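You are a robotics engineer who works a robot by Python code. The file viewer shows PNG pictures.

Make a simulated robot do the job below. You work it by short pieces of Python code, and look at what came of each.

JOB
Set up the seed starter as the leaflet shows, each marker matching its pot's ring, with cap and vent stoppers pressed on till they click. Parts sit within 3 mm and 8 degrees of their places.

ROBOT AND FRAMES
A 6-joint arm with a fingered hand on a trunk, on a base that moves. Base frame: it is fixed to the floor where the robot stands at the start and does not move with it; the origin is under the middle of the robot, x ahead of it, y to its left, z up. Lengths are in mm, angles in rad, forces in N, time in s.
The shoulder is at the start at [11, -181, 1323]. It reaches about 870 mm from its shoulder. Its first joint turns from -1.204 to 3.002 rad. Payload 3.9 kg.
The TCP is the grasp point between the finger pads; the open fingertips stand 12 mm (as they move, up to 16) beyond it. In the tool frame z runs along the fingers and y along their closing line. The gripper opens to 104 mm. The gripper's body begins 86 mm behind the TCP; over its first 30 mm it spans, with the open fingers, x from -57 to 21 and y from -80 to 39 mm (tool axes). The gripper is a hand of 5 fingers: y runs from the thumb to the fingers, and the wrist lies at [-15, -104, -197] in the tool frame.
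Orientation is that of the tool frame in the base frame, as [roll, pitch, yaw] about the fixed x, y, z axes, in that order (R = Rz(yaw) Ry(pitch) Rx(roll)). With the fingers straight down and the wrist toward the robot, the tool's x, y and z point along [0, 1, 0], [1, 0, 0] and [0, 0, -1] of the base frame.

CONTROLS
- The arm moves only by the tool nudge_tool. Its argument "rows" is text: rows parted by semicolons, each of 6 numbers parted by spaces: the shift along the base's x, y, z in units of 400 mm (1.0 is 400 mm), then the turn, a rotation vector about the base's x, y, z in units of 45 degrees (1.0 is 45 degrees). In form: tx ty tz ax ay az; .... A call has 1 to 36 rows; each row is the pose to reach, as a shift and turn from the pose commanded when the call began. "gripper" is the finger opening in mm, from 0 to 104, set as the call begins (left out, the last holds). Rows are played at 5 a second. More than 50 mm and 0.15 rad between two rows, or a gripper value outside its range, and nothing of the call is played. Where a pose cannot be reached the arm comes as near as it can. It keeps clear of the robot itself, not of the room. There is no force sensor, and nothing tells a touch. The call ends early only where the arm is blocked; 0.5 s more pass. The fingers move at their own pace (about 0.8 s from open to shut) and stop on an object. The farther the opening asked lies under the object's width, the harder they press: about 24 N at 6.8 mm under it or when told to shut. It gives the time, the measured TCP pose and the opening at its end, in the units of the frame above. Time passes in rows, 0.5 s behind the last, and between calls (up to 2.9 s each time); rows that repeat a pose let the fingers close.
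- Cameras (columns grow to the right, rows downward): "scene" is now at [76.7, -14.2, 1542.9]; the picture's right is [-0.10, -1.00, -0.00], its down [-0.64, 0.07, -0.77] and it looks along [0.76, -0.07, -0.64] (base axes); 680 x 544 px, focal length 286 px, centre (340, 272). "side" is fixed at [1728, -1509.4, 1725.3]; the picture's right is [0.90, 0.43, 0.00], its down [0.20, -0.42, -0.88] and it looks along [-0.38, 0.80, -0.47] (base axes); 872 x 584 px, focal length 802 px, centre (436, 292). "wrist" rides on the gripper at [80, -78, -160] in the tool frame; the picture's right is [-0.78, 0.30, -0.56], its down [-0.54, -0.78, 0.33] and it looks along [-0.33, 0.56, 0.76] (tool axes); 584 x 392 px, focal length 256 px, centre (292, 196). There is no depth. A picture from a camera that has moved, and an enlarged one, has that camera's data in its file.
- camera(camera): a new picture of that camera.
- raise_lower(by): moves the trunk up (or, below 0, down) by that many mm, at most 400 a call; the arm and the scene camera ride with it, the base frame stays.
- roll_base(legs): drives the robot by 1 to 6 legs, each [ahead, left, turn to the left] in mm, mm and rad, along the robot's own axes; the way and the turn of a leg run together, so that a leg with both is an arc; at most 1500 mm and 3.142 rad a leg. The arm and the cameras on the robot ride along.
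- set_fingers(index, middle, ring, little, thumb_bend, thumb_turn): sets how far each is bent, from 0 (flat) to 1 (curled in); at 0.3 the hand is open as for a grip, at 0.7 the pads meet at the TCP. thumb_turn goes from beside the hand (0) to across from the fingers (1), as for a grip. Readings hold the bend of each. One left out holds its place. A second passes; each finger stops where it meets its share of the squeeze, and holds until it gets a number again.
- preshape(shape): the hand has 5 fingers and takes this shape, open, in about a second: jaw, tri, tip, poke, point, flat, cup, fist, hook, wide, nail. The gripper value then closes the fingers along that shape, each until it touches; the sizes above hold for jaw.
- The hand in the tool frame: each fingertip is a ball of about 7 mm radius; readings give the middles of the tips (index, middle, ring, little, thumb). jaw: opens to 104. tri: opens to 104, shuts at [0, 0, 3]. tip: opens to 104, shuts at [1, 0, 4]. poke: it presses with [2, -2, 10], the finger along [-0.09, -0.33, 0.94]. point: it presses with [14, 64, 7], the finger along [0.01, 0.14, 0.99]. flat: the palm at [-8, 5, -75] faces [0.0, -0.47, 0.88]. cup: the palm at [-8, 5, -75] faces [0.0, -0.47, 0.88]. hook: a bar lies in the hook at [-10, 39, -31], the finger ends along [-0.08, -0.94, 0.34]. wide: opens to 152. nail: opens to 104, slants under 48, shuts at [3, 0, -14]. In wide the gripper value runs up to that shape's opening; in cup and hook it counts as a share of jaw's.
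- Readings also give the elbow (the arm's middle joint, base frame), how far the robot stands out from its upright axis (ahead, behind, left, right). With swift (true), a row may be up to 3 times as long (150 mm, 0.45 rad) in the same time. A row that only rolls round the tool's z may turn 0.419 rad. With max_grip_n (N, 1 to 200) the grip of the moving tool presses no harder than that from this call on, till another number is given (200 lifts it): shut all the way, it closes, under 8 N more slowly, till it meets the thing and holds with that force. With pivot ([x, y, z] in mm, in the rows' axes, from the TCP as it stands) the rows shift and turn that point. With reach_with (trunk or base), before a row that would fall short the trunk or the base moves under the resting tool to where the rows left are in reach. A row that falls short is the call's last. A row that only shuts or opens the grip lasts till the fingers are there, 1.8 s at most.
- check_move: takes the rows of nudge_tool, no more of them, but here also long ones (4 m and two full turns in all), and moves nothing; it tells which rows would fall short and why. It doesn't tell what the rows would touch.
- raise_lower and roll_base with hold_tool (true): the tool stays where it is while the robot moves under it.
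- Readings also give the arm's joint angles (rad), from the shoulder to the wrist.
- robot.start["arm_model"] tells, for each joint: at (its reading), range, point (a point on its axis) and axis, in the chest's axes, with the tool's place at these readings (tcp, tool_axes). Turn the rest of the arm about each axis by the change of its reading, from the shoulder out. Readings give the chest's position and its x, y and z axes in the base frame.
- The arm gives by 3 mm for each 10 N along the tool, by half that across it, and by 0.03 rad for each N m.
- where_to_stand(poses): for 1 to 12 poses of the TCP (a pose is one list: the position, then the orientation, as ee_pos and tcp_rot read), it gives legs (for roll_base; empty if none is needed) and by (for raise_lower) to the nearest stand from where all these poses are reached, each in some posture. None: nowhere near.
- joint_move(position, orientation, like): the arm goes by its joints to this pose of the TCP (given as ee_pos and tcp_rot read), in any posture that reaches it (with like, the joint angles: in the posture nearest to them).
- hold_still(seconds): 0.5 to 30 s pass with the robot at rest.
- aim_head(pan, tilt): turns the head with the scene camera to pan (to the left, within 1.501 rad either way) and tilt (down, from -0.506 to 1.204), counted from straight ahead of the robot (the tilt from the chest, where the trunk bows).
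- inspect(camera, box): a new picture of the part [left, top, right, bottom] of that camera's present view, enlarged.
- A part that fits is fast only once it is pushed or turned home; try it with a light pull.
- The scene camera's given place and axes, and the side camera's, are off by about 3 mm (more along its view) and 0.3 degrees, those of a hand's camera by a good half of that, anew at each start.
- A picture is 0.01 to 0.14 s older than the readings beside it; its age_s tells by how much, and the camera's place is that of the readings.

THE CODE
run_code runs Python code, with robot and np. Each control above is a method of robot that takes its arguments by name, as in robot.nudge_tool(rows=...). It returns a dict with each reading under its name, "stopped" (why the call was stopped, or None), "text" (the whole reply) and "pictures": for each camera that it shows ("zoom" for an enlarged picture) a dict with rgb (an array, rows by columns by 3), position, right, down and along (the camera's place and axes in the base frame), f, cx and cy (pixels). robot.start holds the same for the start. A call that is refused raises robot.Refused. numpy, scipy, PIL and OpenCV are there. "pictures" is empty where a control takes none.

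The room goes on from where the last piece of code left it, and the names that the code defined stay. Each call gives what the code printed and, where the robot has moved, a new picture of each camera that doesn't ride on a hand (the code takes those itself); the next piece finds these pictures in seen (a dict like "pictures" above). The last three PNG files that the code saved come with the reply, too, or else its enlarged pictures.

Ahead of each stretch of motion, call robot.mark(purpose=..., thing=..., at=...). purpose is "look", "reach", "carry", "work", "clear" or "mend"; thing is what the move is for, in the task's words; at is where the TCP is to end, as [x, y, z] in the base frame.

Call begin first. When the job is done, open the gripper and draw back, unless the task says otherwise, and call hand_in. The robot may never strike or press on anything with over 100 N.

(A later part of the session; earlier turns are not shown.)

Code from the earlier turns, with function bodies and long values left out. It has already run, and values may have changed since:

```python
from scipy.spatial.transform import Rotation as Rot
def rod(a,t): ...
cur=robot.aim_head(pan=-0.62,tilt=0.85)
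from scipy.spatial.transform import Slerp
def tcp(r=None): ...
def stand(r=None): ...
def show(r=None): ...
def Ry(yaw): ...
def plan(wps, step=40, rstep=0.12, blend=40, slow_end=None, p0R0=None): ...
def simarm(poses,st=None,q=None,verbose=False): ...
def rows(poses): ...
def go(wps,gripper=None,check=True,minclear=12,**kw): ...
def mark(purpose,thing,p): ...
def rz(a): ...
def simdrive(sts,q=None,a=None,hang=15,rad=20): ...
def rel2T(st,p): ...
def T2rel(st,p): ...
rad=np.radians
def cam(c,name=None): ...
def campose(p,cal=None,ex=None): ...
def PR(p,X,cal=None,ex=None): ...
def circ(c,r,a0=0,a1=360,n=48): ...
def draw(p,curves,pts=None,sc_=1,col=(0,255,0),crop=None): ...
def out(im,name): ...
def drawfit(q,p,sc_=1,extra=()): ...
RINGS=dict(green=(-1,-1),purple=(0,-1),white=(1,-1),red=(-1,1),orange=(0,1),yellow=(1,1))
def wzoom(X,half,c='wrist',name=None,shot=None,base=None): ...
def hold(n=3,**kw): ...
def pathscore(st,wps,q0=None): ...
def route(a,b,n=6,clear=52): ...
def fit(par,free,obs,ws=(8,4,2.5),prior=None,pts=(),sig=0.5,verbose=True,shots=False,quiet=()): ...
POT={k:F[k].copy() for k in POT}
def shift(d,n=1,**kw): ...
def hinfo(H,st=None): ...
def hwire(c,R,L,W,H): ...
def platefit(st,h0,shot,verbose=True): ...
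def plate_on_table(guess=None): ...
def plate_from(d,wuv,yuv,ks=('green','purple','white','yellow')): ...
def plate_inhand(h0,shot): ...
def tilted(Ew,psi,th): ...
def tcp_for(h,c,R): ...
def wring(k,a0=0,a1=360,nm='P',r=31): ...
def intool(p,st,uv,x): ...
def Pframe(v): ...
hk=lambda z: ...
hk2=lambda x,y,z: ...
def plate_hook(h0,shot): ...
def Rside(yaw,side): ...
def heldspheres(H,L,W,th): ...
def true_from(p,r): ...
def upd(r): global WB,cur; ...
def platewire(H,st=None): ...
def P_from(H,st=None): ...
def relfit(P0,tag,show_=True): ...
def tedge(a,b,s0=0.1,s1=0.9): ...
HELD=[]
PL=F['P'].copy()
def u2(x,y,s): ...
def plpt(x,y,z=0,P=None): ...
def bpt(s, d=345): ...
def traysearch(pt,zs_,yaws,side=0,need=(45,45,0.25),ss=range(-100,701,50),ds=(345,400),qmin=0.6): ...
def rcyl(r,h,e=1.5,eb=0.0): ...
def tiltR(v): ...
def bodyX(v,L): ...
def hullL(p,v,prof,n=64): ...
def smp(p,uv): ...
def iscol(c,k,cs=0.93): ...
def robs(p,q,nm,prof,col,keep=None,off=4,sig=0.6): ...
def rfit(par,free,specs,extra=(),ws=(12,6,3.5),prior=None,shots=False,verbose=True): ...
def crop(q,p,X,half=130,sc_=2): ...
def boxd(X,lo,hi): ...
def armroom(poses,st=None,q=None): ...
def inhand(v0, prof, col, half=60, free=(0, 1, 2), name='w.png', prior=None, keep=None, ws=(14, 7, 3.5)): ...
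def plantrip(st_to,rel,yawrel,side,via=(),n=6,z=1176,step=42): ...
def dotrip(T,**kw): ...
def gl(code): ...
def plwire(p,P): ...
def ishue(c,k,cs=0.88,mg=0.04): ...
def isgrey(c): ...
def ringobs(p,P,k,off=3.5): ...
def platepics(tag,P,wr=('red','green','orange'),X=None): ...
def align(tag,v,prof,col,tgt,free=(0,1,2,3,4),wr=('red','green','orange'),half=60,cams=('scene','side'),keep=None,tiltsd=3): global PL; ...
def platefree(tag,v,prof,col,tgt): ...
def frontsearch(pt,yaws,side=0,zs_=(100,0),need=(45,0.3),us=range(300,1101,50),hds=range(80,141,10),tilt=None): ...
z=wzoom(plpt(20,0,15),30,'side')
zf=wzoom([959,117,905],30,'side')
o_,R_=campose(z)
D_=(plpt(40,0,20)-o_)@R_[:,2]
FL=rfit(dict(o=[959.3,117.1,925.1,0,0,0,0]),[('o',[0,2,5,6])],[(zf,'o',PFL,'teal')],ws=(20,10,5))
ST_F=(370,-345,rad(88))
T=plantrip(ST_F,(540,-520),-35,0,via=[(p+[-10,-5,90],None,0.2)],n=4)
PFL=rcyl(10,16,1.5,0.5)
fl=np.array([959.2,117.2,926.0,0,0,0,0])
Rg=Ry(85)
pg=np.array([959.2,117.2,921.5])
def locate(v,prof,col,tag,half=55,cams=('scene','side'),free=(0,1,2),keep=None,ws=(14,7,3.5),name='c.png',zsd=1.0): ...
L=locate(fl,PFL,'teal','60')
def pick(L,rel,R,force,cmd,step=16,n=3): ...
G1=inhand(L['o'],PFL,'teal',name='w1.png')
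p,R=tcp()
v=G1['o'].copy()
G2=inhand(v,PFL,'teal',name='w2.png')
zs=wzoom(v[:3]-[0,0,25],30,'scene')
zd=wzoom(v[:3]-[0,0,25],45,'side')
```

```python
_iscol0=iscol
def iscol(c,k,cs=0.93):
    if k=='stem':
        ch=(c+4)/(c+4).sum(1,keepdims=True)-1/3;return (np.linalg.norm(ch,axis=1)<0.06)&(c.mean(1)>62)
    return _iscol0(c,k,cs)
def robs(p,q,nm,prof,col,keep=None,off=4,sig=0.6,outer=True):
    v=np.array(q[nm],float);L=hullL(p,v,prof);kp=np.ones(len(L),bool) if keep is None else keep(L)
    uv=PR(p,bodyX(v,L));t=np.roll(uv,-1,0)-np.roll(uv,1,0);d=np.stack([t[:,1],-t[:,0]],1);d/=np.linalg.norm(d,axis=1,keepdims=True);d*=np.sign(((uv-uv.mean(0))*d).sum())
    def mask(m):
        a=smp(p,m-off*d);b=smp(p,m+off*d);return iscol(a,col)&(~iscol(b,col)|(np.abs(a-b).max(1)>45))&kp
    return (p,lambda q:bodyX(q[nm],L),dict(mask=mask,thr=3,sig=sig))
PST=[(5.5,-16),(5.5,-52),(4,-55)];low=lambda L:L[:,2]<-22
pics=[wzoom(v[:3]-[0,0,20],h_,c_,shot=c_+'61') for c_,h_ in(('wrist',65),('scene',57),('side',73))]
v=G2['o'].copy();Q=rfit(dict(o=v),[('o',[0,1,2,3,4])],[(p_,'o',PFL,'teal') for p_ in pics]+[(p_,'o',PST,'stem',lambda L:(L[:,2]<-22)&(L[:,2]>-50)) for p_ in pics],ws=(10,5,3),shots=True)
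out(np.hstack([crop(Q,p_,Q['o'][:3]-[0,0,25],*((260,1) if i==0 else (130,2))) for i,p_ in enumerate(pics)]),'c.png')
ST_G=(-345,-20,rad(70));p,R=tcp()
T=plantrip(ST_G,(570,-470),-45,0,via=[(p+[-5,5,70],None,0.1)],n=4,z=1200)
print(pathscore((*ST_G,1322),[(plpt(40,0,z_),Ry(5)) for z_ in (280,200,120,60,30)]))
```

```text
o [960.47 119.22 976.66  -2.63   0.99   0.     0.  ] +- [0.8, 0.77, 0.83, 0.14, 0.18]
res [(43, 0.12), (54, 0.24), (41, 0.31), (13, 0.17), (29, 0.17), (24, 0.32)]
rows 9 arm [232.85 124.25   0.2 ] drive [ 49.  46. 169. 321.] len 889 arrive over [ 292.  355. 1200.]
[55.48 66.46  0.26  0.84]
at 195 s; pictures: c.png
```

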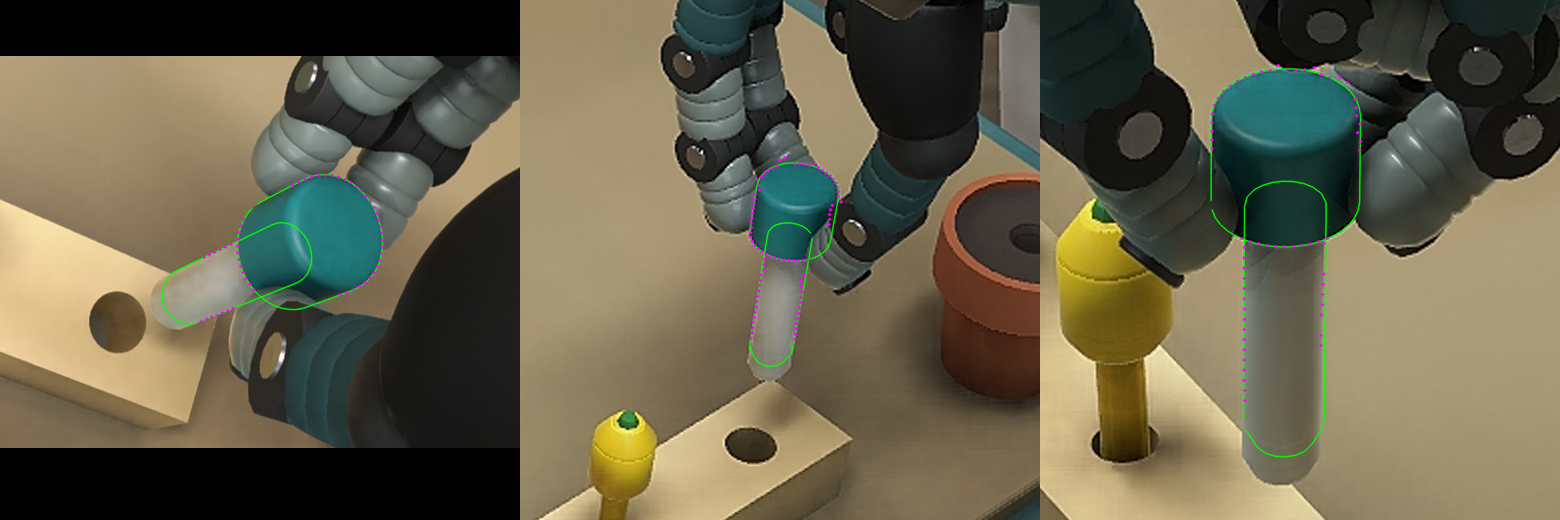

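```python
PST=[(5.5,-16),(5.5,-56.3),(4,-59.3)]
def grasp_of(v):
    p,R=tcp();return dict(rel=R.T@(v[:3]-p),ax=R.T@tiltR(v)[:,2])
def expect(G):
    p,R=tcp();a=R@G['ax'];return np.r_[p+R@G['rel'],np.degrees(-a[1]),np.degrees(a[0]),0,0]
def upright(G,R):
    a=R@G['ax'];n=np.cross(a,[0,0,1.]);s_=np.linalg.norm(n);return R if s_<1e-6 else rod(n/s_,np.arcsin(s_))@R
GF=grasp_of(Q['o']);GF['rel']=G2['rel']
p,R=tcp();T=plantrip(ST_G,(570,-470),-45,0,via=[(p+[-5,5,70],None,0.1)],n=4,z=1208);dotrip(T)
G3=inhand(expect(GF),PFL,'teal',name=None);GF['rel']=G3['rel']
Rn=upright(GF,Ry(5));pn=plpt(40,0,20+8+59.3)-Rn@GF['rel']
wps=[(pn+[0,-3,100],Rn),(pn,Rn)];print(simarm(plan(wps)))
go(wps,step=36,slow_end=8,minclear=30)
def align(tag,v,parts,tgt,free=(0,1,2,3,4),wr=('red','green','orange','yellow'),half=60,cams=('scene','side'),tiltsd=3,zc=10,name='c.png',ws=(10,5,3)):
    v=np.array(v,float);pics,o=platepics(tag,PL,wr,plpt(tgt[0],tgt[1],25));pics['wrist']=wzoom(v[:3]-[0,0,zc],half,'wrist',shot='w'+tag,base=WB)
    pr={'P':(PL,[3,3,1.5,1,.1,.1]),'o':(v,[9,9,9,tiltsd,tiltsd,1,1])}
    q=fit(dict(P=PL),[('P',[0,1,2,3])],o,ws=(12,6),prior=pr,shots=True,verbose=False);q['o']=v.copy()
    cs=('wrist',)+tuple(cams)
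    q=rfit(q,[('P',[0,1,2,3]),('o',list(free))],[(pics[c_],'o',*pt) for pt in parts for c_ in cs],extra=o,ws=ws,prior=pr,shots=True,verbose=False)
    P=q['P'];e=q['o'][:3]-plpt(tgt[0],tgt[1],0,P);n_=len(cs)*len(parts)
    print('P',P[:4].round(2),'part-target',e.round(2),'tilt',q['o'][3:5].round(1),'sd',q['_sd']['o'][3:]);print('  part pts',q['_res'][:n_],'rings',[r_[0] for r_ in q['_res'][n_:]])
    q['_pics']=pics;q['_e']=e
    if name:out(np.hstack([crop(q,pics[c_],q['o'][:3]-[0,0,zc*1.5],hf,s_) for c_,hf,s_ in(('wrist',200,1),('scene',100,2),('side',100,2))]),name)
    return q
FLP=[(PFL,'teal'),(PST,'stem',lambda L:(L[:,2]<-22))]
AL=align('62',expect(GF),FLP,(40,0),half=70,zc=24)
def tipof(q,l): return q['_e']-tiltR(q['o'])[:,2]*l
print('tip',tipof(AL,59.3))
```

```text
rows 9 arm [233.35 125.91   0.19] drive [ 49.  54. 169. 321.] len 889 arrive over [ 292.  355. 1208.]
t 197.2 tcp [ 852.1  209.1 1209.7] yaw 43.65 zaxis [-0.0023, -0.0046, -1.0] grip 14.2 stand (365.0 -345.7 88.31 1323) q [1.025, 0.4, 0.0, 1.372, -0.089, -1.85, 0.442]
t 203.8 tcp [ 307.7  358.  1209.1] yaw 24.38 zaxis [-0.0017, -0.0032, -1.0] grip 14.2 stand (-334.4 -11.3 69.17 1322) q [1.025, 0.398, 0.0, 1.372, -0.096, -1.848, 0.445]
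clear [ 49.  62. 169. 321.] None
  in hand [ 1.76  2.82 -4.67] tilt [-0.9  2.9] sd [0.3, 0.1, 0.43] [(41, 0.4)]
(array([41.8 , 55.99,  0.22]), array([ 0.72,  0.21,  0.  ,  1.08, -0.42, -1.43,  0.99]))
t 206.2 tcp [282.2 384.7 983.4] yaw 4.94 zaxis [0.0504, -0.0107, -0.9987] grip 13.2 stand (-334.4 -11.5 69.17 1322) q [0.695, 0.209, 0.0, 1.141, -0.429, -1.464, 0.976]
P [246.55 394.8  900.78 -11.66] part-target [-2.82  0.33 89.64] tilt [-1.9 -1. ] sd [0.09, 0.11]
  part pts [(34, 0.29), (33, 0.16), (18, 0.26), (25, 0.43), (34, 0.26), (48, 0.2)] rings [15, 32, 32, 12, 10, 27, 21, 0, 20, 11, 21, 22, 15, 23, 23]
tip [-1.76 -1.61 30.39]
at 206 s; pictures: scene, side, c.png
```

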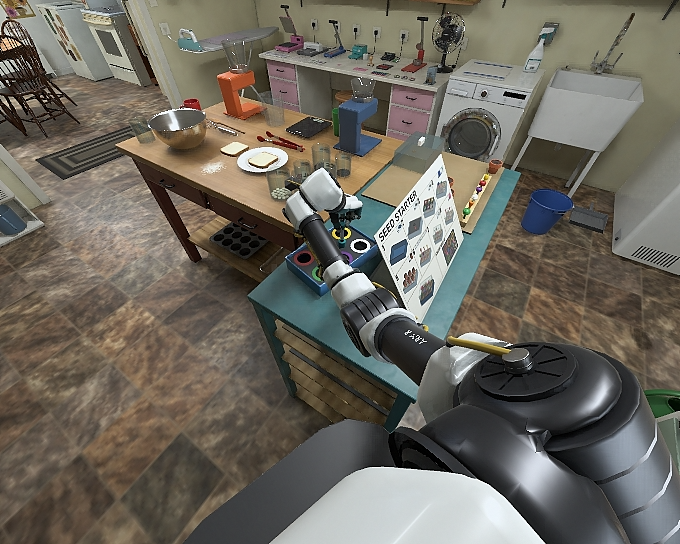

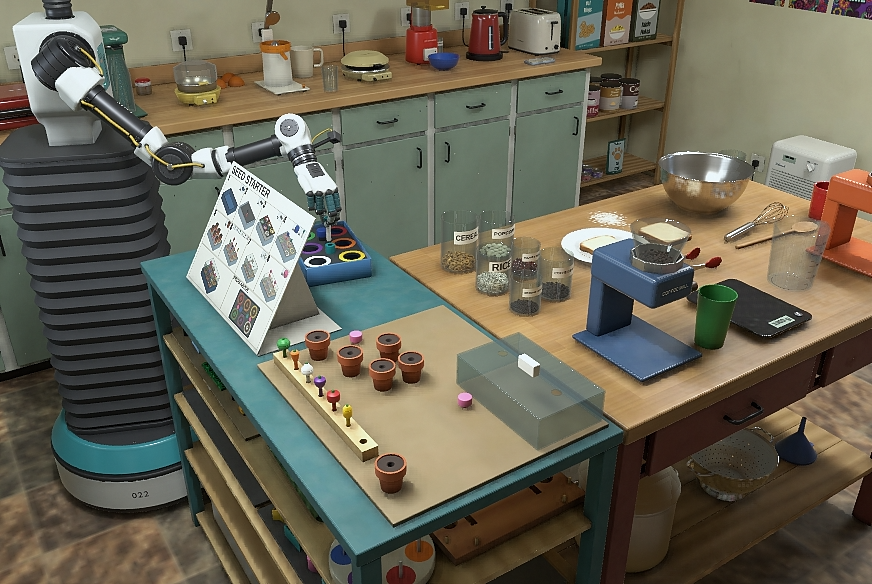

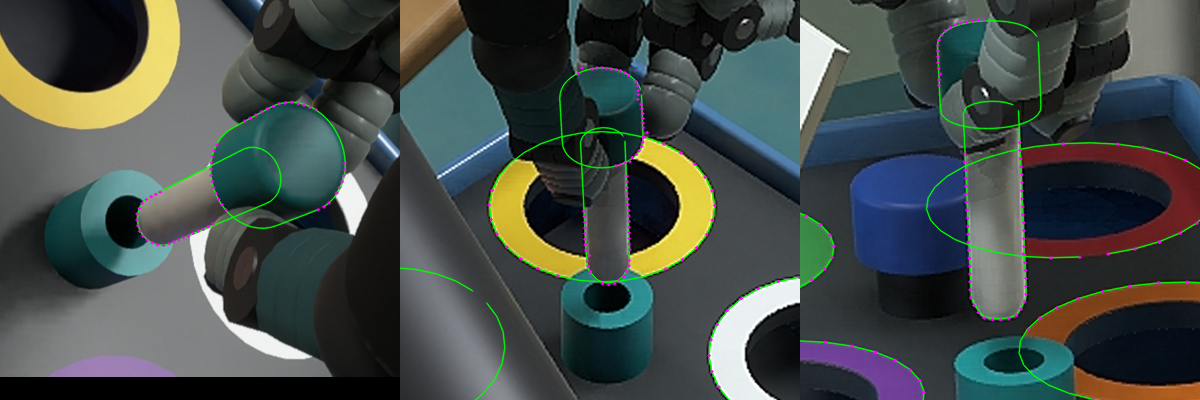

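```python
def corrected(q,l,ztip,frac=1.0):
    # pose that stands the part upright with its point l below the top over the target at height ztip over the plate
    p,R=tcp();a=tiltR(q['o'])[:,2];tip=q['o'][:3]-a*l;e=tipof(q,l);n=np.cross(a,[0,0,1.]);s_=np.linalg.norm(n);dR=rod(n/max(s_,1e-9),frac*np.arcsin(s_))
    return tip+dR@(p-tip)+np.array([-e[0],-e[1],ztip-e[2]]),dR@R
PL[:4]=AL['P'][:4];GF=grasp_of(AL['o'])
p1,R1=corrected(AL,59.3,22.5);go([(p1+[0,0,3],R1),(p1,R1)],step=6,rstep=0.03,blend=2,slow_end=3)
AL=align('63',expect(GF),FLP,(40,0),half=70,zc=24);print('tip',tipof(AL,59.3))
```

```text
t 207.3 tcp [285.6 386.7 976. ] yaw 4.96 zaxis [0.0355, 0.0208, -0.9992] grip 13.2 stand (-334.4 -11.5 69.17 1322) q [0.681, 0.223, 0.0, 1.143, -0.389, -1.438, 0.995]
P [246.52 395.83 900.92 -11.65] part-target [ 0.41 -0.07 82.03] tilt [-0.  -0.1] sd [0.09, 0.12]
  part pts [(38, 0.26), (34, 0.15), (17, 0.1), (27, 0.37), (26, 0.39), (48, 0.23)] rings [13, 32, 32, 15, 9, 27, 27, 0, 17, 11, 21, 22, 12, 22, 23]
tip [ 0.51 -0.1  22.73]
at 207 s; pictures: scene, side, c.png
```

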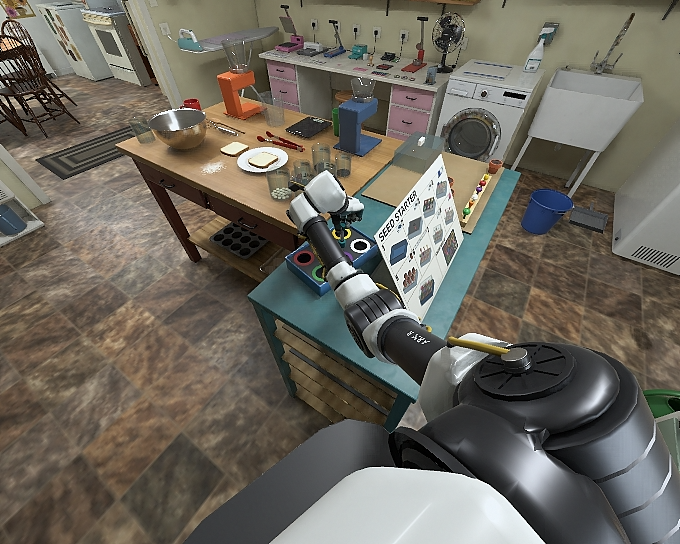

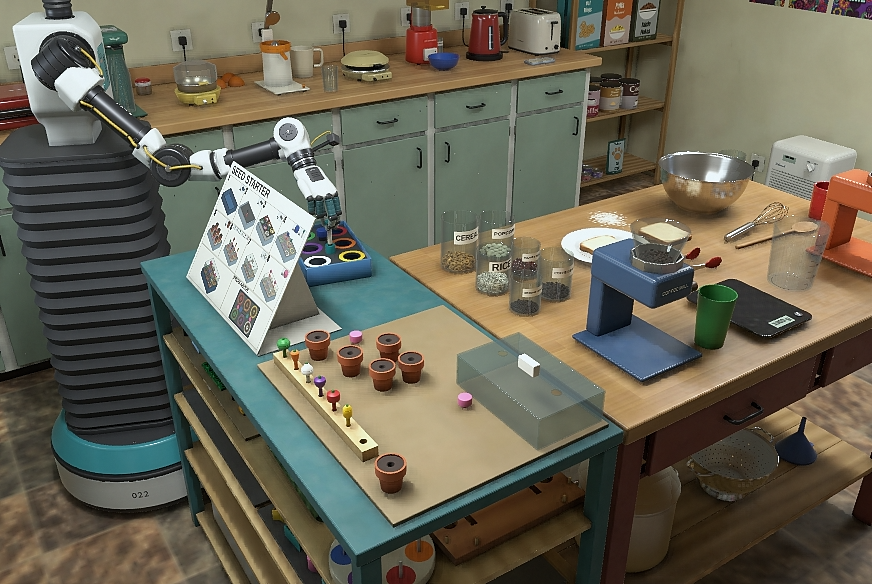

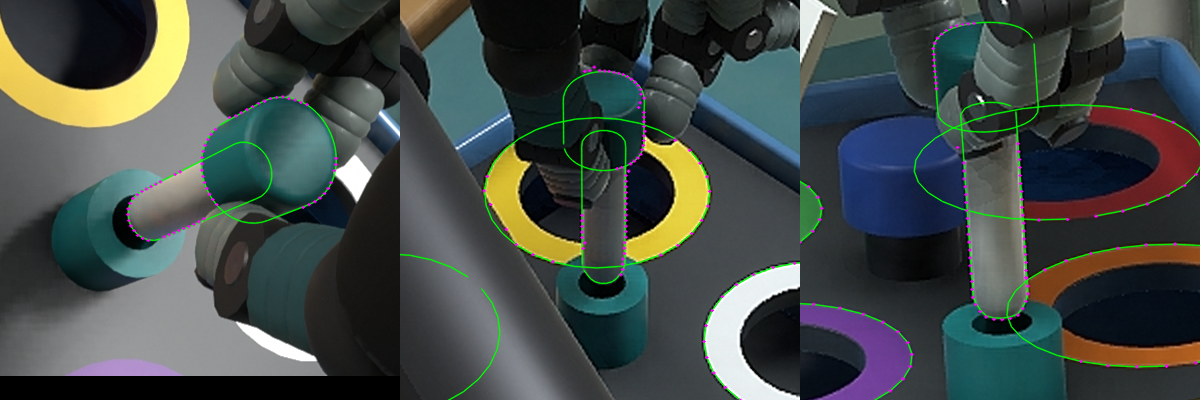

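```python
GF=grasp_of(AL['o']);e=tipof(AL,59.3);p,R=tcp();p0=p+[-e[0],-e[1],0]
upd(robot.nudge_tool(rows=rows([(p0+[0,0,-z_],R) for z_ in (2,5,10,16,21,24)])));show()
FLP2=[(PFL,'teal'),(PST,'stem',lambda L:(L[:,2]<-20)&(L[:,2]>-34))]
AL=align('64',expect(GF),FLP2,(40,0),half=70,zc=20);print('tip',tipof(AL,59.3),grasp_of(AL['o']),GF)
z=wzoom([235,125,940],40,'scene');out(draw(z,[],sc_=1.5),'l.png')
```

```text
t 209.0 tcp [285.3 384.5 951.5] yaw 4.87 zaxis [0.0364, 0.0212, -0.9991] grip 15.1 stand (-334.4 -11.5 69.17 1322) q [0.66, 0.218, 0.0, 1.098, -0.398, -1.379, 1.028]
P [246.66 394.89 900.89 -11.65] part-target [ 0.01  0.01 57.99] tilt [-0.7 -0. ] sd [0.3, 0.51]
  part pts [(34, 0.23), (31, 0.23), (18, 0.2), (3, 0.06), (2, 0.08), (11, 0.2)] rings [15, 32, 32, 14, 11, 27, 20, 0, 17, 11, 21, 22, 9, 22, 23]
tip [ 0.03 -0.72 -1.3 ] {'rel': array([ 2.42,  1.04, -7.32]), 'ax': array([ 0.03,  0.04, -1.  ])} {'rel': array([ 1.02,  0.89, -6.88]), 'ax': array([ 0.02,  0.04, -1.  ])}
at 209 s; pictures: scene, side, c.png, l.png
```

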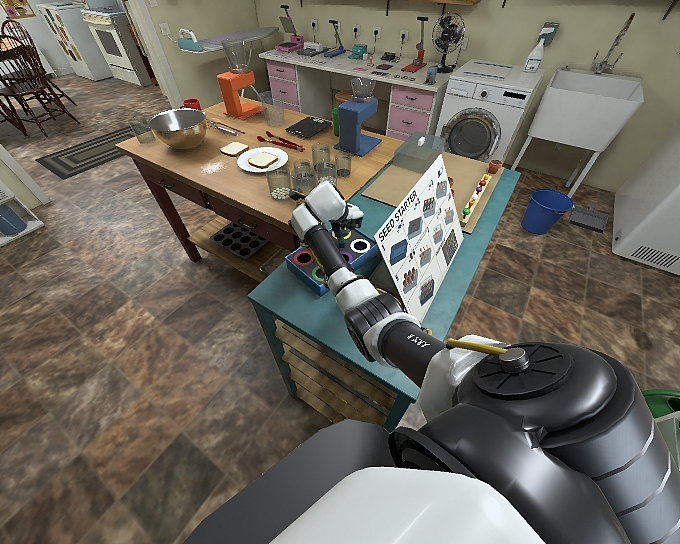

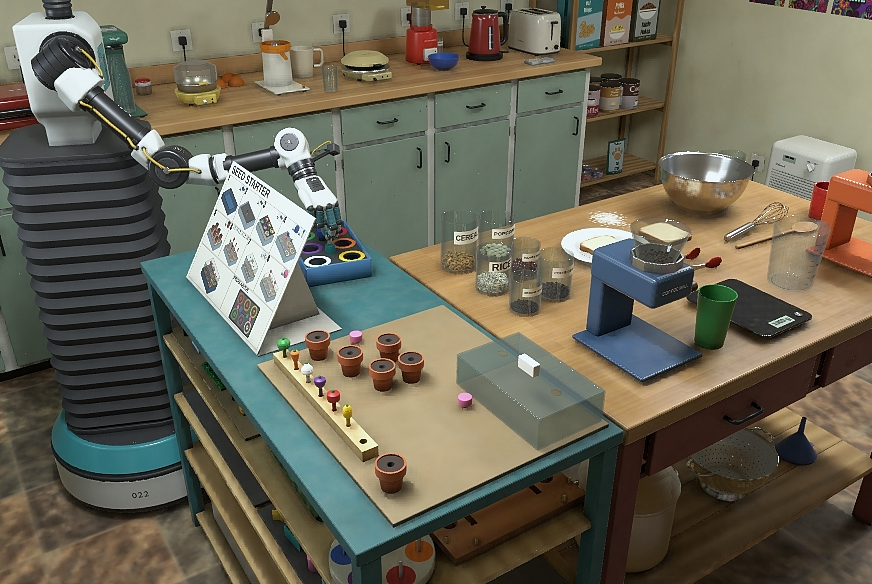

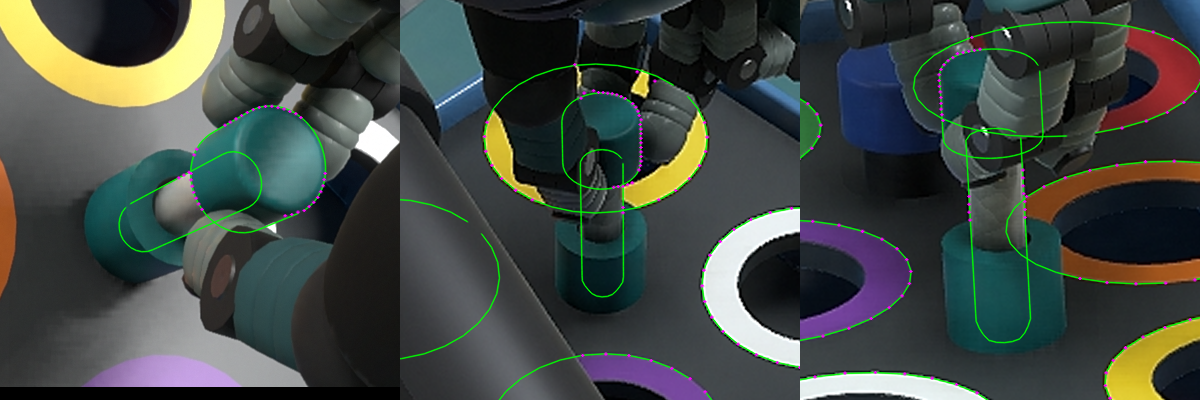

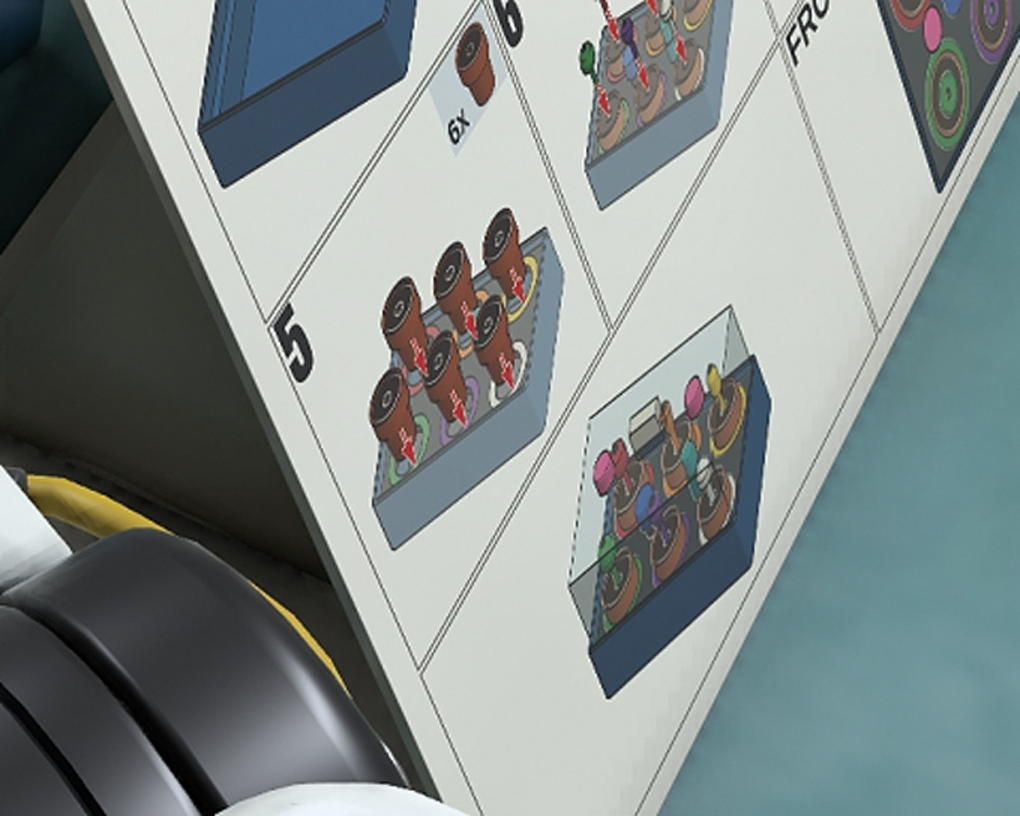

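```python
GF=grasp_of(AL['o']);p,R=tcp()
upd(robot.nudge_tool(rows=rows([(p+[0,0,-z_],R) for z_ in (4,10,15,19,21.5)])));show()
AL=align('65',expect(GF),[(PFL,'teal',lambda L:L[:,2]>-12)],(40,0),free=(0,1,2),half=70,zc=12);print(grasp_of(AL['o']),GF)
```

```text
t 210.2 tcp [284.6 385.2 931. ] yaw 4.83 zaxis [0.0369, 0.0211, -0.9991] grip 15.1 stand (-334.4 -11.5 69.17 1321) q [0.648, 0.211, 0.0, 1.051, -0.41, -1.328, 1.056]
P [246.19 395.05 900.65 -11.7 ] part-target [-0.63  0.62 38.07] tilt [-0.7 -0. ] sd []
  part pts [(18, 0.36), (22, 0.33), (19, 0.26)] rings [19, 32, 26, 14, 13, 27, 15, 7, 0, 9, 21, 22, 8, 17, 22]
{'rel': array([ 2.43,  0.67, -7.63]), 'ax': array([ 0.03,  0.04, -1.  ])} {'rel': array([ 2.42,  1.04, -7.32]), 'ax': array([ 0.03,  0.04, -1.  ])}
at 210 s; pictures: scene, side, c.png
```

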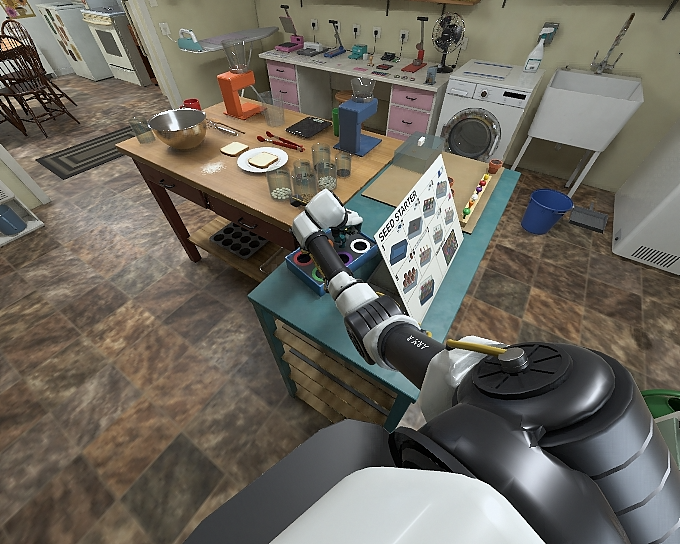

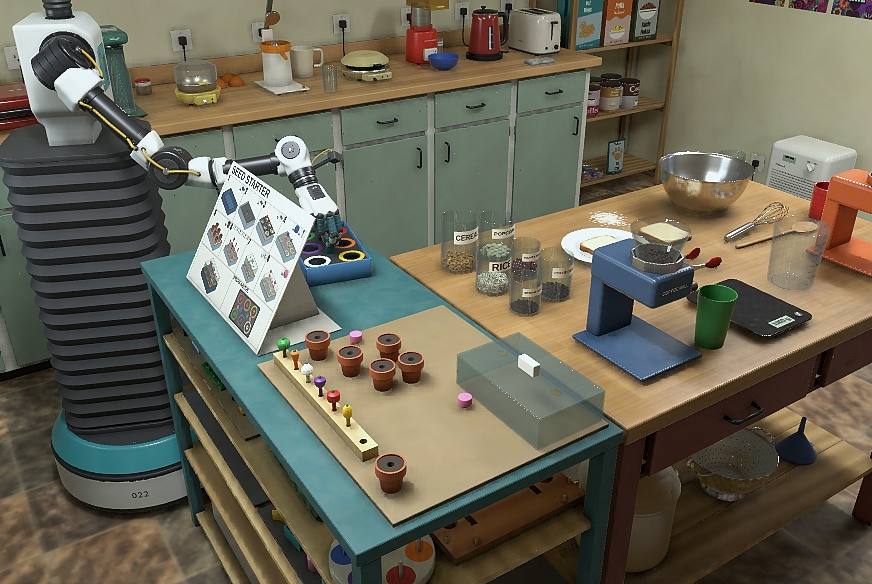

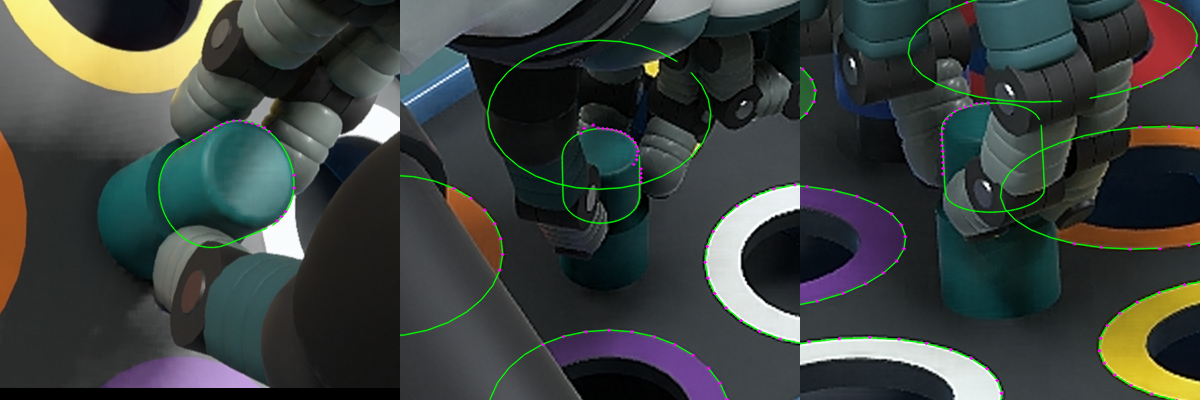

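```python
p,R=tcp();mark('clear','teal float',p+[0,0,50])
upd(robot.nudge_tool(rows=rows([(p+[0,0,z_],R) for z_ in (0,6,24,50)]),gripper=38));show()
v=AL['o'].copy();v[2]-=1.5;v[3:5]=0
AL=align('66',v,[(PFL,'teal',lambda L:L[:,2]>-10)],(40,0),free=(0,1,2),half=60,zc=12);PL[:4]=AL['P'][:4]
TS={}
for k in RINGS:
    r=traysearch(plpt(RINGS[k][0]*80,RINGS[k][1]*42),[1190,1100,1030,970,915],[-12],0,need=(45,40,0.2));TS[k]=r;print(k)
    for x in r[:3]:print('  ',x)
```

```text
t 212.5 tcp [284.  385.3 979.8] yaw 4.83 zaxis [0.0372, 0.0217, -0.9991] grip 38.1 stand (-334.4 -11.5 69.17 1321) q [0.682, 0.222, 0.0, 1.155, -0.391, -1.45, 0.99]
P [246.15 394.96 900.89 -11.7 ] part-target [-0.78  0.36 35.36] tilt [0. 0.] sd []
  part pts [(30, 0.39), (33, 0.27), (34, 0.13)] rings [15, 32, 32, 15, 9, 27, 27, 0, 23, 10, 21, 22, 14, 20, 22]
green
purple
white
   (832, -400, 108, 55, -12, [56.07, 68.22, 0.25, 0.75], [599.0, -455.0])
   (902, -400, 158, 45, -12, [56.02, 58.15, 0.29, 0.72], [633.0, -379.0])
red
orange
yellow
   (792, -400, 108, 75, -12, [45.64, 111.49, 0.22, 0.71], [491.0, -627.0])
   (862, -400, 158, 65, -12, [66.17, 91.34, 0.24, 0.73], [547.0, -554.0])
at 213 s; pictures: scene, side, c.png
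```

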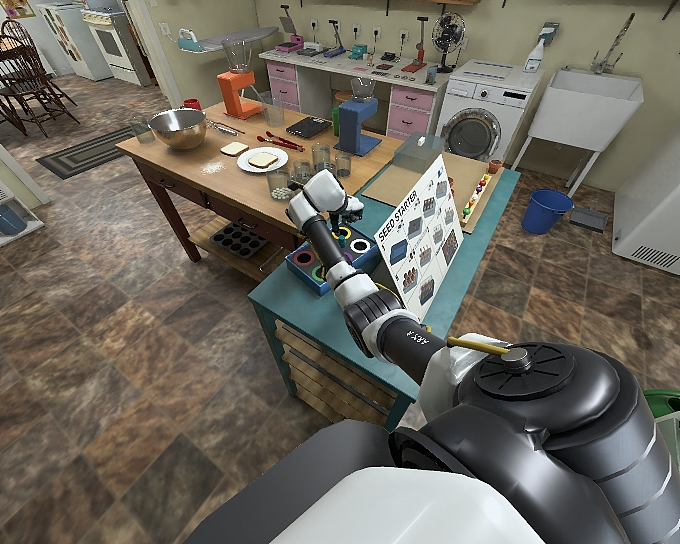

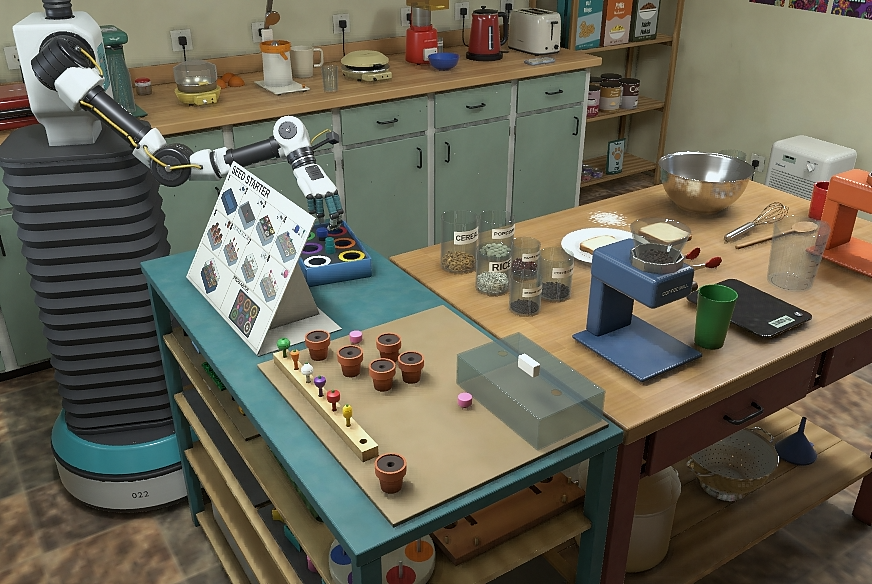

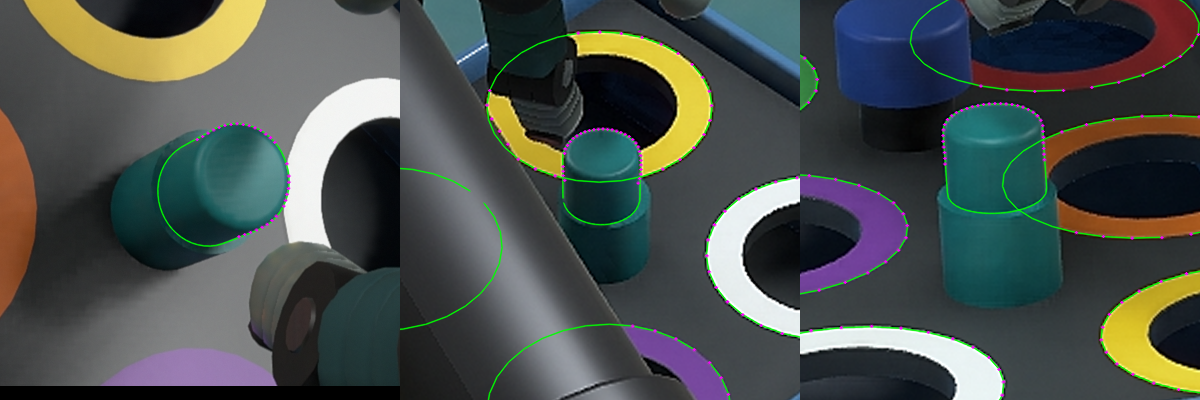

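```python
def traysearch(pt,path,need=(45,40,0.2),ss=range(200,851,50),ds=(345,400,450),qmin=0.55):
    res=[]
    for d in ds:
      for s in ss:
        u,v=bpt(s*d/345 if 0<s<542 else s+(s>0)*(d-345)*np.pi/2,d)
        for hd in range(35,116,10):
            st=(u,v,rad(hd),1322);rel=T2rel(st,pt)
            if not(300<rel[0]<750 and -750<rel[1]<-200):continue
            m=pathscore(st,[([pt[0],pt[1],z],R) for z,R in path])
            if m is not None and m[0]>need[0] and m[1]>need[1] and m[2]>need[2] and m[3]>qmin:
                res.append((round(s+1.5*(d-345)+2*abs(95-hd)),round(u),round(v),hd,m.round(2).tolist(),rel.round()[:2].tolist()))
    res.sort();return res
for k,yw in dict(green=-8,purple=-8,white=-10,red=0,orange=-6,yellow=-6).items():
    r=traysearch(plpt(RINGS[k][0]*80,RINGS[k][1]*42),[(1100,Ry(yw+8)),(1030,Ry(yw)),(970,Ry(yw)),(915,Ry(yw))],need=(45,40,0.15));TS[k]=r;print(k,yw)
    for x in r[:3]:print('  ',x)
POT['pF']=[1059,110];print(POT)
for k,yws in dict(pD=[120],pC=[80,100],pA=[70,90],pE=[15,30],pB=[30,60,90],pF=[60,90]).items():
    print(k)
    for x in frontsearch([*POT[k][:2],915],yws,zs_=(285,200,100,0),us=range(0,801,50),need=(45,0.12))[:3]:print('  ',x)
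```

```text
green -8
   (440, -316, -138, 75, [92.77, 62.85, 0.24, 0.56], [614.0, -328.0])
   (510, -333, -91, 65, [92.77, 49.03, 0.26, 0.62], [626.0, -251.0])
   (548, -382, -238, 115, [92.93, 140.75, 0.2, 0.55], [322.0, -748.0])
purple -8
   (350, -293, -182, 95, [54.63, 94.01, 0.15, 0.76], [488.0, -575.0])
   (420, -316, -138, 85, [67.42, 76.92, 0.2, 0.75], [538.0, -509.0])
   (482, -367, -160, 95, [70.54, 118.53, 0.26, 0.59], [459.0, -647.0])
white -10
   (812, -400, 108, 55, [55.33, 66.81, 0.39, 0.78], [599.0, -455.0])
   (862, -400, 158, 55, [45.11, 60.84, 0.32, 1.02], [558.0, -484.0])
   (868, -450, 108, 65, [54.85, 106.16, 0.44, 0.68], [532.0, -597.0])
red 0
   (420, -316, -138, 105, [67.44, 109.05, 0.15, 0.83], [443.0, -629.0])
   (450, -333, -91, 95, [86.66, 82.83, 0.16, 0.9], [497.0, -555.0])
   (470, -333, -91, 85, [120.43, 80.43, 0.3, 0.58], [585.0, -460.0])
orange -6
   (450, -333, -91, 95, [49.32, 115.21, 0.26, 0.6], [474.0, -631.0])
   (520, -342, -42, 85, [60.48, 91.33, 0.27, 0.7], [528.0, -553.0])
   (582, -397, -48, 95, [62.89, 127.67, 0.32, 0.6], [426.0, -691.0])
yellow -6
   (780, -345, 158, 55, [56.13, 47.4, 0.36, 0.89], [603.0, -405.0])
   (800, -345, 158, 45, [81.71, 62.56, 0.38, 0.57], [665.0, -294.0])
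   (830, -345, 208, 55, [48.28, 41.05, 0.27, 1.12], [562.0, -434.0])
{'pA': array([736.17, 292.73]), 'pB': array([818.08, 294.2 ]), 'pC': array([737.56, 207.71]), 'pD': array([651.38, 180.25]), 'pE': array([812.16, 236.12]), 'pF': [1059, 110]}
pD
pC
   (150, 150, 90, 80, [60.06, 131.47, 0.42, 0.69], [553.0, -588.0])
   (190, 150, 100, 80, [60.07, 144.39, 0.5, 0.98], [442.0, -675.0])
   (190, 150, 100, 100, [96.15, 152.51, 0.39, 0.63], [442.0, -675.0])
pA
   (290, 250, 100, 90, [55.79, 130.11, 0.4, 0.78], [544.0, -590.0])
   (300, 300, 90, 90, [55.79, 101.93, 0.4, 0.71], [638.0, -436.0])
   (330, 250, 110, 90, [55.8, 146.01, 0.54, 1.03], [433.0, -675.0])
pE
   (290, 250, 100, 30, [47.1, 118.37, 0.28, 0.88], [475.0, -655.0])
   (300, 300, 90, 30, [46.86, 81.2, 0.29, 0.8], [581.0, -512.0])
   (340, 300, 100, 30, [48.03, 105.03, 0.17, 1.06], [483.0, -605.0])
pB
   (340, 300, 100, 60, [88.06, 122.5, 0.44, 0.72], [540.0, -621.0])
   (350, 350, 90, 60, [87.97, 96.89, 0.46, 0.61], [639.0, -468.0])
   (390, 350, 100, 30, [56.66, 98.41, 0.29, 0.72], [548.0, -572.0])
pF
   (400, 400, 90, 60, [361.67, 137.72, 0.45, 1.07], [455.0, -659.0])
   (400, 400, 90, 90, [404.15, 148.74, 0.39, 0.73], [455.0, -659.0])
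   (440, 400, 80, 60, [363.89, 118.24, 0.4, 0.82], [563.0, -570.0])
at 213 s; pictures: none, as the robot has not moved
```

```python
def slR(Ra,Rb,f): return Slerp([0,1],Rot.from_matrix(np.array([Ra,Rb])))(f).as_matrix()
def descent(pc,Rc,ph,Rh,kv=0.45):
    # from the carry pose to the hover pose: slanting first, the last part straight down
    return [(np.array([ph[0]+0.06*(pc[0]-ph[0]),ph[1]+0.06*(pc[1]-ph[1]),ph[2]+kv*(pc[2]-ph[2])]),slR(Rh,Rc,0.12)),(ph,Rh)]
def autotrip(st_to,ph,Rh,z=1176,hang=15,n=4,step=42,verbose=True):
    st=stand();p0,R0=tcp();st2=(*st_to,st[3]);ra=T2rel(st,p0);rb=T2rel(st_to,ph);Ra=rz(-st[2])@R0;Rb=rz(-st_to[2])@Rh
    sts=route(st,st_to,n);best=None
    for f in (0.5,0.25,0.75,0,1):
      for g in (0.5,0.25,0.75):
        for kv in (0.45,0.75):
            rel=ra*(1-f)+rb*f;rel[2]=z;Rrel=slR(Ra,Rb,g);pc=rel2T(st,rel);Rc=rz(st[2])@Rrel
            up=[(descent(pc,Rc,p0,R0,kv)[0]),(pc,Rc)];P1=plan(up,step=step,rstep=0.135)
            with contextlib.redirect_stdout(io.StringIO()):
                o=simarm(P1)
                if o is None:continue
                pc2,Rc2=rel2T(st_to,rel),rz(st_to[2])@Rrel;P2=plan(descent(pc2,Rc2,ph,Rh,kv),step=step,rstep=0.135,p0R0=(pc2,Rc2));o2=simarm(P2,st2,o[1])
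            if o2 is None:continue
            legs,m=simdrive(sts,q=o[1],hang=hang)
            sc=min(o[0][0],o2[0][0],45)+min(m[1],28)+0.3*min(o[0][1],o2[0][1],45)+150*min(o[0][2],o2[0][2],0.12)-0.7*(len(P1)+len(P2))
            if best is None or sc>best['sc']+0.01:best=dict(sc=sc,wps=up,sts=sts,step=step,kv=kv,ph=ph,Rh=Rh,info=(f,g,kv,len(P1),len(P2),o[0].round(2).tolist(),m.tolist(),o2[0].round(2).tolist(),round(np.linalg.norm(np.array(legs)[:,:2],axis=1).sum())),ok=o[0][0]>28 and o2[0][0]>28 and m[0]>30 and m[1]>18 and min(o[0][2],o2[0][2])>0.03)
    if verbose:print('trip',best and best['info'],best and best['ok'])
    return best
import contextlib,io
def land(T,ph=None,Rh=None):
    ph=T['ph'] if ph is None else ph;Rh=T['Rh'] if Rh is None else Rh
    w=descent(*tcp(),ph,Rh,T['kv']);assert armroom(plan(w)[-3:])>20
    go(w,step=T['step'],rstep=0.135,slow_end=9,minclear=22)
PRIM=[(24,0),(24,-16)];PBOD=[(19.5,-16),(17,-46)]
def innerobs(p,q,nm,r,z=0,off=3.5,sig=0.5):
    L=circ([0,0,z],r,0,360,48);v=np.array(q[nm],float);cen=PR(p,bodyX(v,L)).mean(0)
    def mask(m):
        d=m-cen;d/=np.linalg.norm(d,axis=1,keepdims=True)+1e-9;a=smp(p,m-off*d);b=smp(p,m+off*d*0.8);return iscol(b,'pot')&(b[:,0]>a[:,0]+22)
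    return (p,lambda q:bodyX(q[nm],L),dict(mask=mask,thr=4,sig=sig,ws=0.7))
_robs0=robs
def robs(p,q,nm,prof,col,keep=None,**k):
    return innerobs(p,q,nm,prof) if col=='inner' else _robs0(p,q,nm,prof,col,keep,**k)
POTP=[(PRIM,'pot',lambda L:L[:,2]>-14),(21.34,'inner'),(PBOD,'pot',lambda L:(L[:,2]<-24))]
d=cam('side');ims=[]
for k in POT:
    v=np.r_[POT[k][:2],914.3,0,0,0,0];z=wzoom(v[:3]-[0,0,15],73,'side',base=d)
    q=rfit(dict(o=v),[('o',[0,1])],[(z,'o',*pt) for pt in POTP],ws=(14,7,3),verbose=False);print(k,q['o'][:2].round(1),q['_res']);ims.append(crop(q,z,q['o'][:3]-[0,0,20],115,1));POT[k]=q['o'][:2]
out(np.hstack(ims),'c.png')
```

```text
pA [736.  292.9] [(22, 0.98), (48, 0.13), (22, 0.87)]
pB [818.1 294.2] [(24, 1.08), (48, 0.08), (35, 1.08)]
pC [737.6 207.7] [(22, 1.25), (48, 0.12), (32, 0.98)]
pD [651.4 180.2] [(22, 1.14), (48, 0.09), (35, 0.97)]
pE [811.4 236.1] [(33, 1.09), (48, 0.09), (30, 1.09)]
pF [1058.3  112.8] [(36, 1.34), (48, 0.15), (31, 1.16)]
at 213 s; pictures: c.png
```

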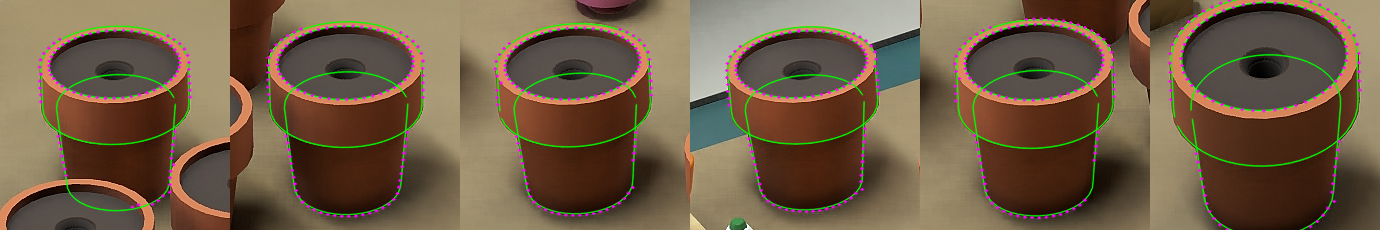

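```python
PRIM=[(24.4,0),(24.4,-16)];PBOD=[(19.9,-16),(17.4,-46)]
POTP=[(PRIM,'pot',lambda L:L[:,2]>-14),(21.34,'inner'),(PBOD,'pot',lambda L:(L[:,2]<-24))]
NT=[100]
def tag(): NT[0]+=1;return str(NT[0])
def locate(v,parts,half=70,cams=('scene','side'),free=(0,1,2),ws=(14,7,3.5),name='c.png',zsd=1.0,zc=10):
    tg=tag();v=np.array(v,float);pics=[wzoom(v[:3]-[0,0,zc],half,'wrist',shot='w'+tg,base=WB)]+[wzoom(v[:3]-[0,0,zc],dict(scene=57,side=73)[c_],c_,shot=c_+tg) for c_ in cams]
    q=rfit(dict(o=v),[('o',list(free))],[(p_,'o',*pt) for pt in parts for p_ in pics],ws=ws,shots=True,verbose=False,prior={'o':(v,[9,9,zsd,3,3,1,1])})
    o_,Rc=campose(pics[0],None,q['ex_w'+tg]);o0,R0=campose(pics[0],None,np.zeros(6));dR=Rc@R0.T;p,R=tcp();pt=o_+dR@(p-o0)
    q['_d']=q['o'][:3]-pt;q['_G']=dict(rel=R.T@dR.T@q['_d'],ax=R.T@dR.T@tiltR(q['o'])[:,2]);print('  part',q['o'][:5].round(2),'hand corr',(pt-p).round(1),'in tool',q['_G']['rel'].round(2),q['_res'])
    if name:out(np.hstack([crop(q,p_,q['o'][:3]-[0,0,zc],*((200,1) if i==0 else (100,2))) for i,p_ in enumerate(pics)]),name)
    return q
def fetch(thing,st_to,top,Rg,zrel,opening,hover=38):
    global HELD
    HELD=[];pg=np.array(top,float)+[0,0,zrel];T=autotrip(st_to,pg+[0,0,hover],Rg);assert T and T['ok']
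    mark('reach',thing,pg);dotrip(T,gripper=opening);land(T)
vp=lambda k:np.r_[POT[k][:2],914.3,0,0,0,0]
Rg=Ry(85);fetch('pot',(175,-345,rad(95)),vp('pC')[:3],Rg,-1.5,62)
L=locate(vp('pC'),POTP,half=75)
```

```text
trip (0.25, 0.5, 0.75, 9, 10, [34.94, 59.18, 0.27], [46.0, 36.0, 188.0, 333.0], [37.63, 126.83, 0.3], 695) True
t 214.8 tcp [ 315.7  349.1 1176.3] yaw 31.92 zaxis [0.0113, 0.0189, -0.9998] grip 60.6 stand (-334.4 -11.5 69.17 1322) q [0.892, 0.485, 0.0, 1.47, 0.086, -1.77, 0.41]
t 221.5 tcp [ 608.3  264.4 1175.3] yaw 57.79 zaxis [0.0006, 0.0218, -0.9998] grip 60.6 stand (184.2 -341.5 95.59 1322) q [0.89, 0.487, 0.0, 1.47, 0.087, -1.768, 0.412]
clear [ 46.  44. 188. 333.] None
t 224.1 tcp [735.8 206.7 951.5] yaw 85.22 zaxis [-0.0022, 0.0028, -1.0] grip 60.6 stand (184.2 -341.5 95.59 1322) q [0.389, 0.862, 0.0, 1.213, 0.857, -1.066, -0.11]
  part [737.81 207.85 913.6    0.     0.  ] hand corr [-0.2 -0.2  0.4] in tool [-2.22  1.49 38.33] [(37, 0.27), (14, 0.11), (25, 0.15), (48, 0.53), (42, 0.06), (48, 0.1), (21, 1.08), (31, 0.32), (34, 0.74)]
at 224 s; pictures: scene, side, c.png
```

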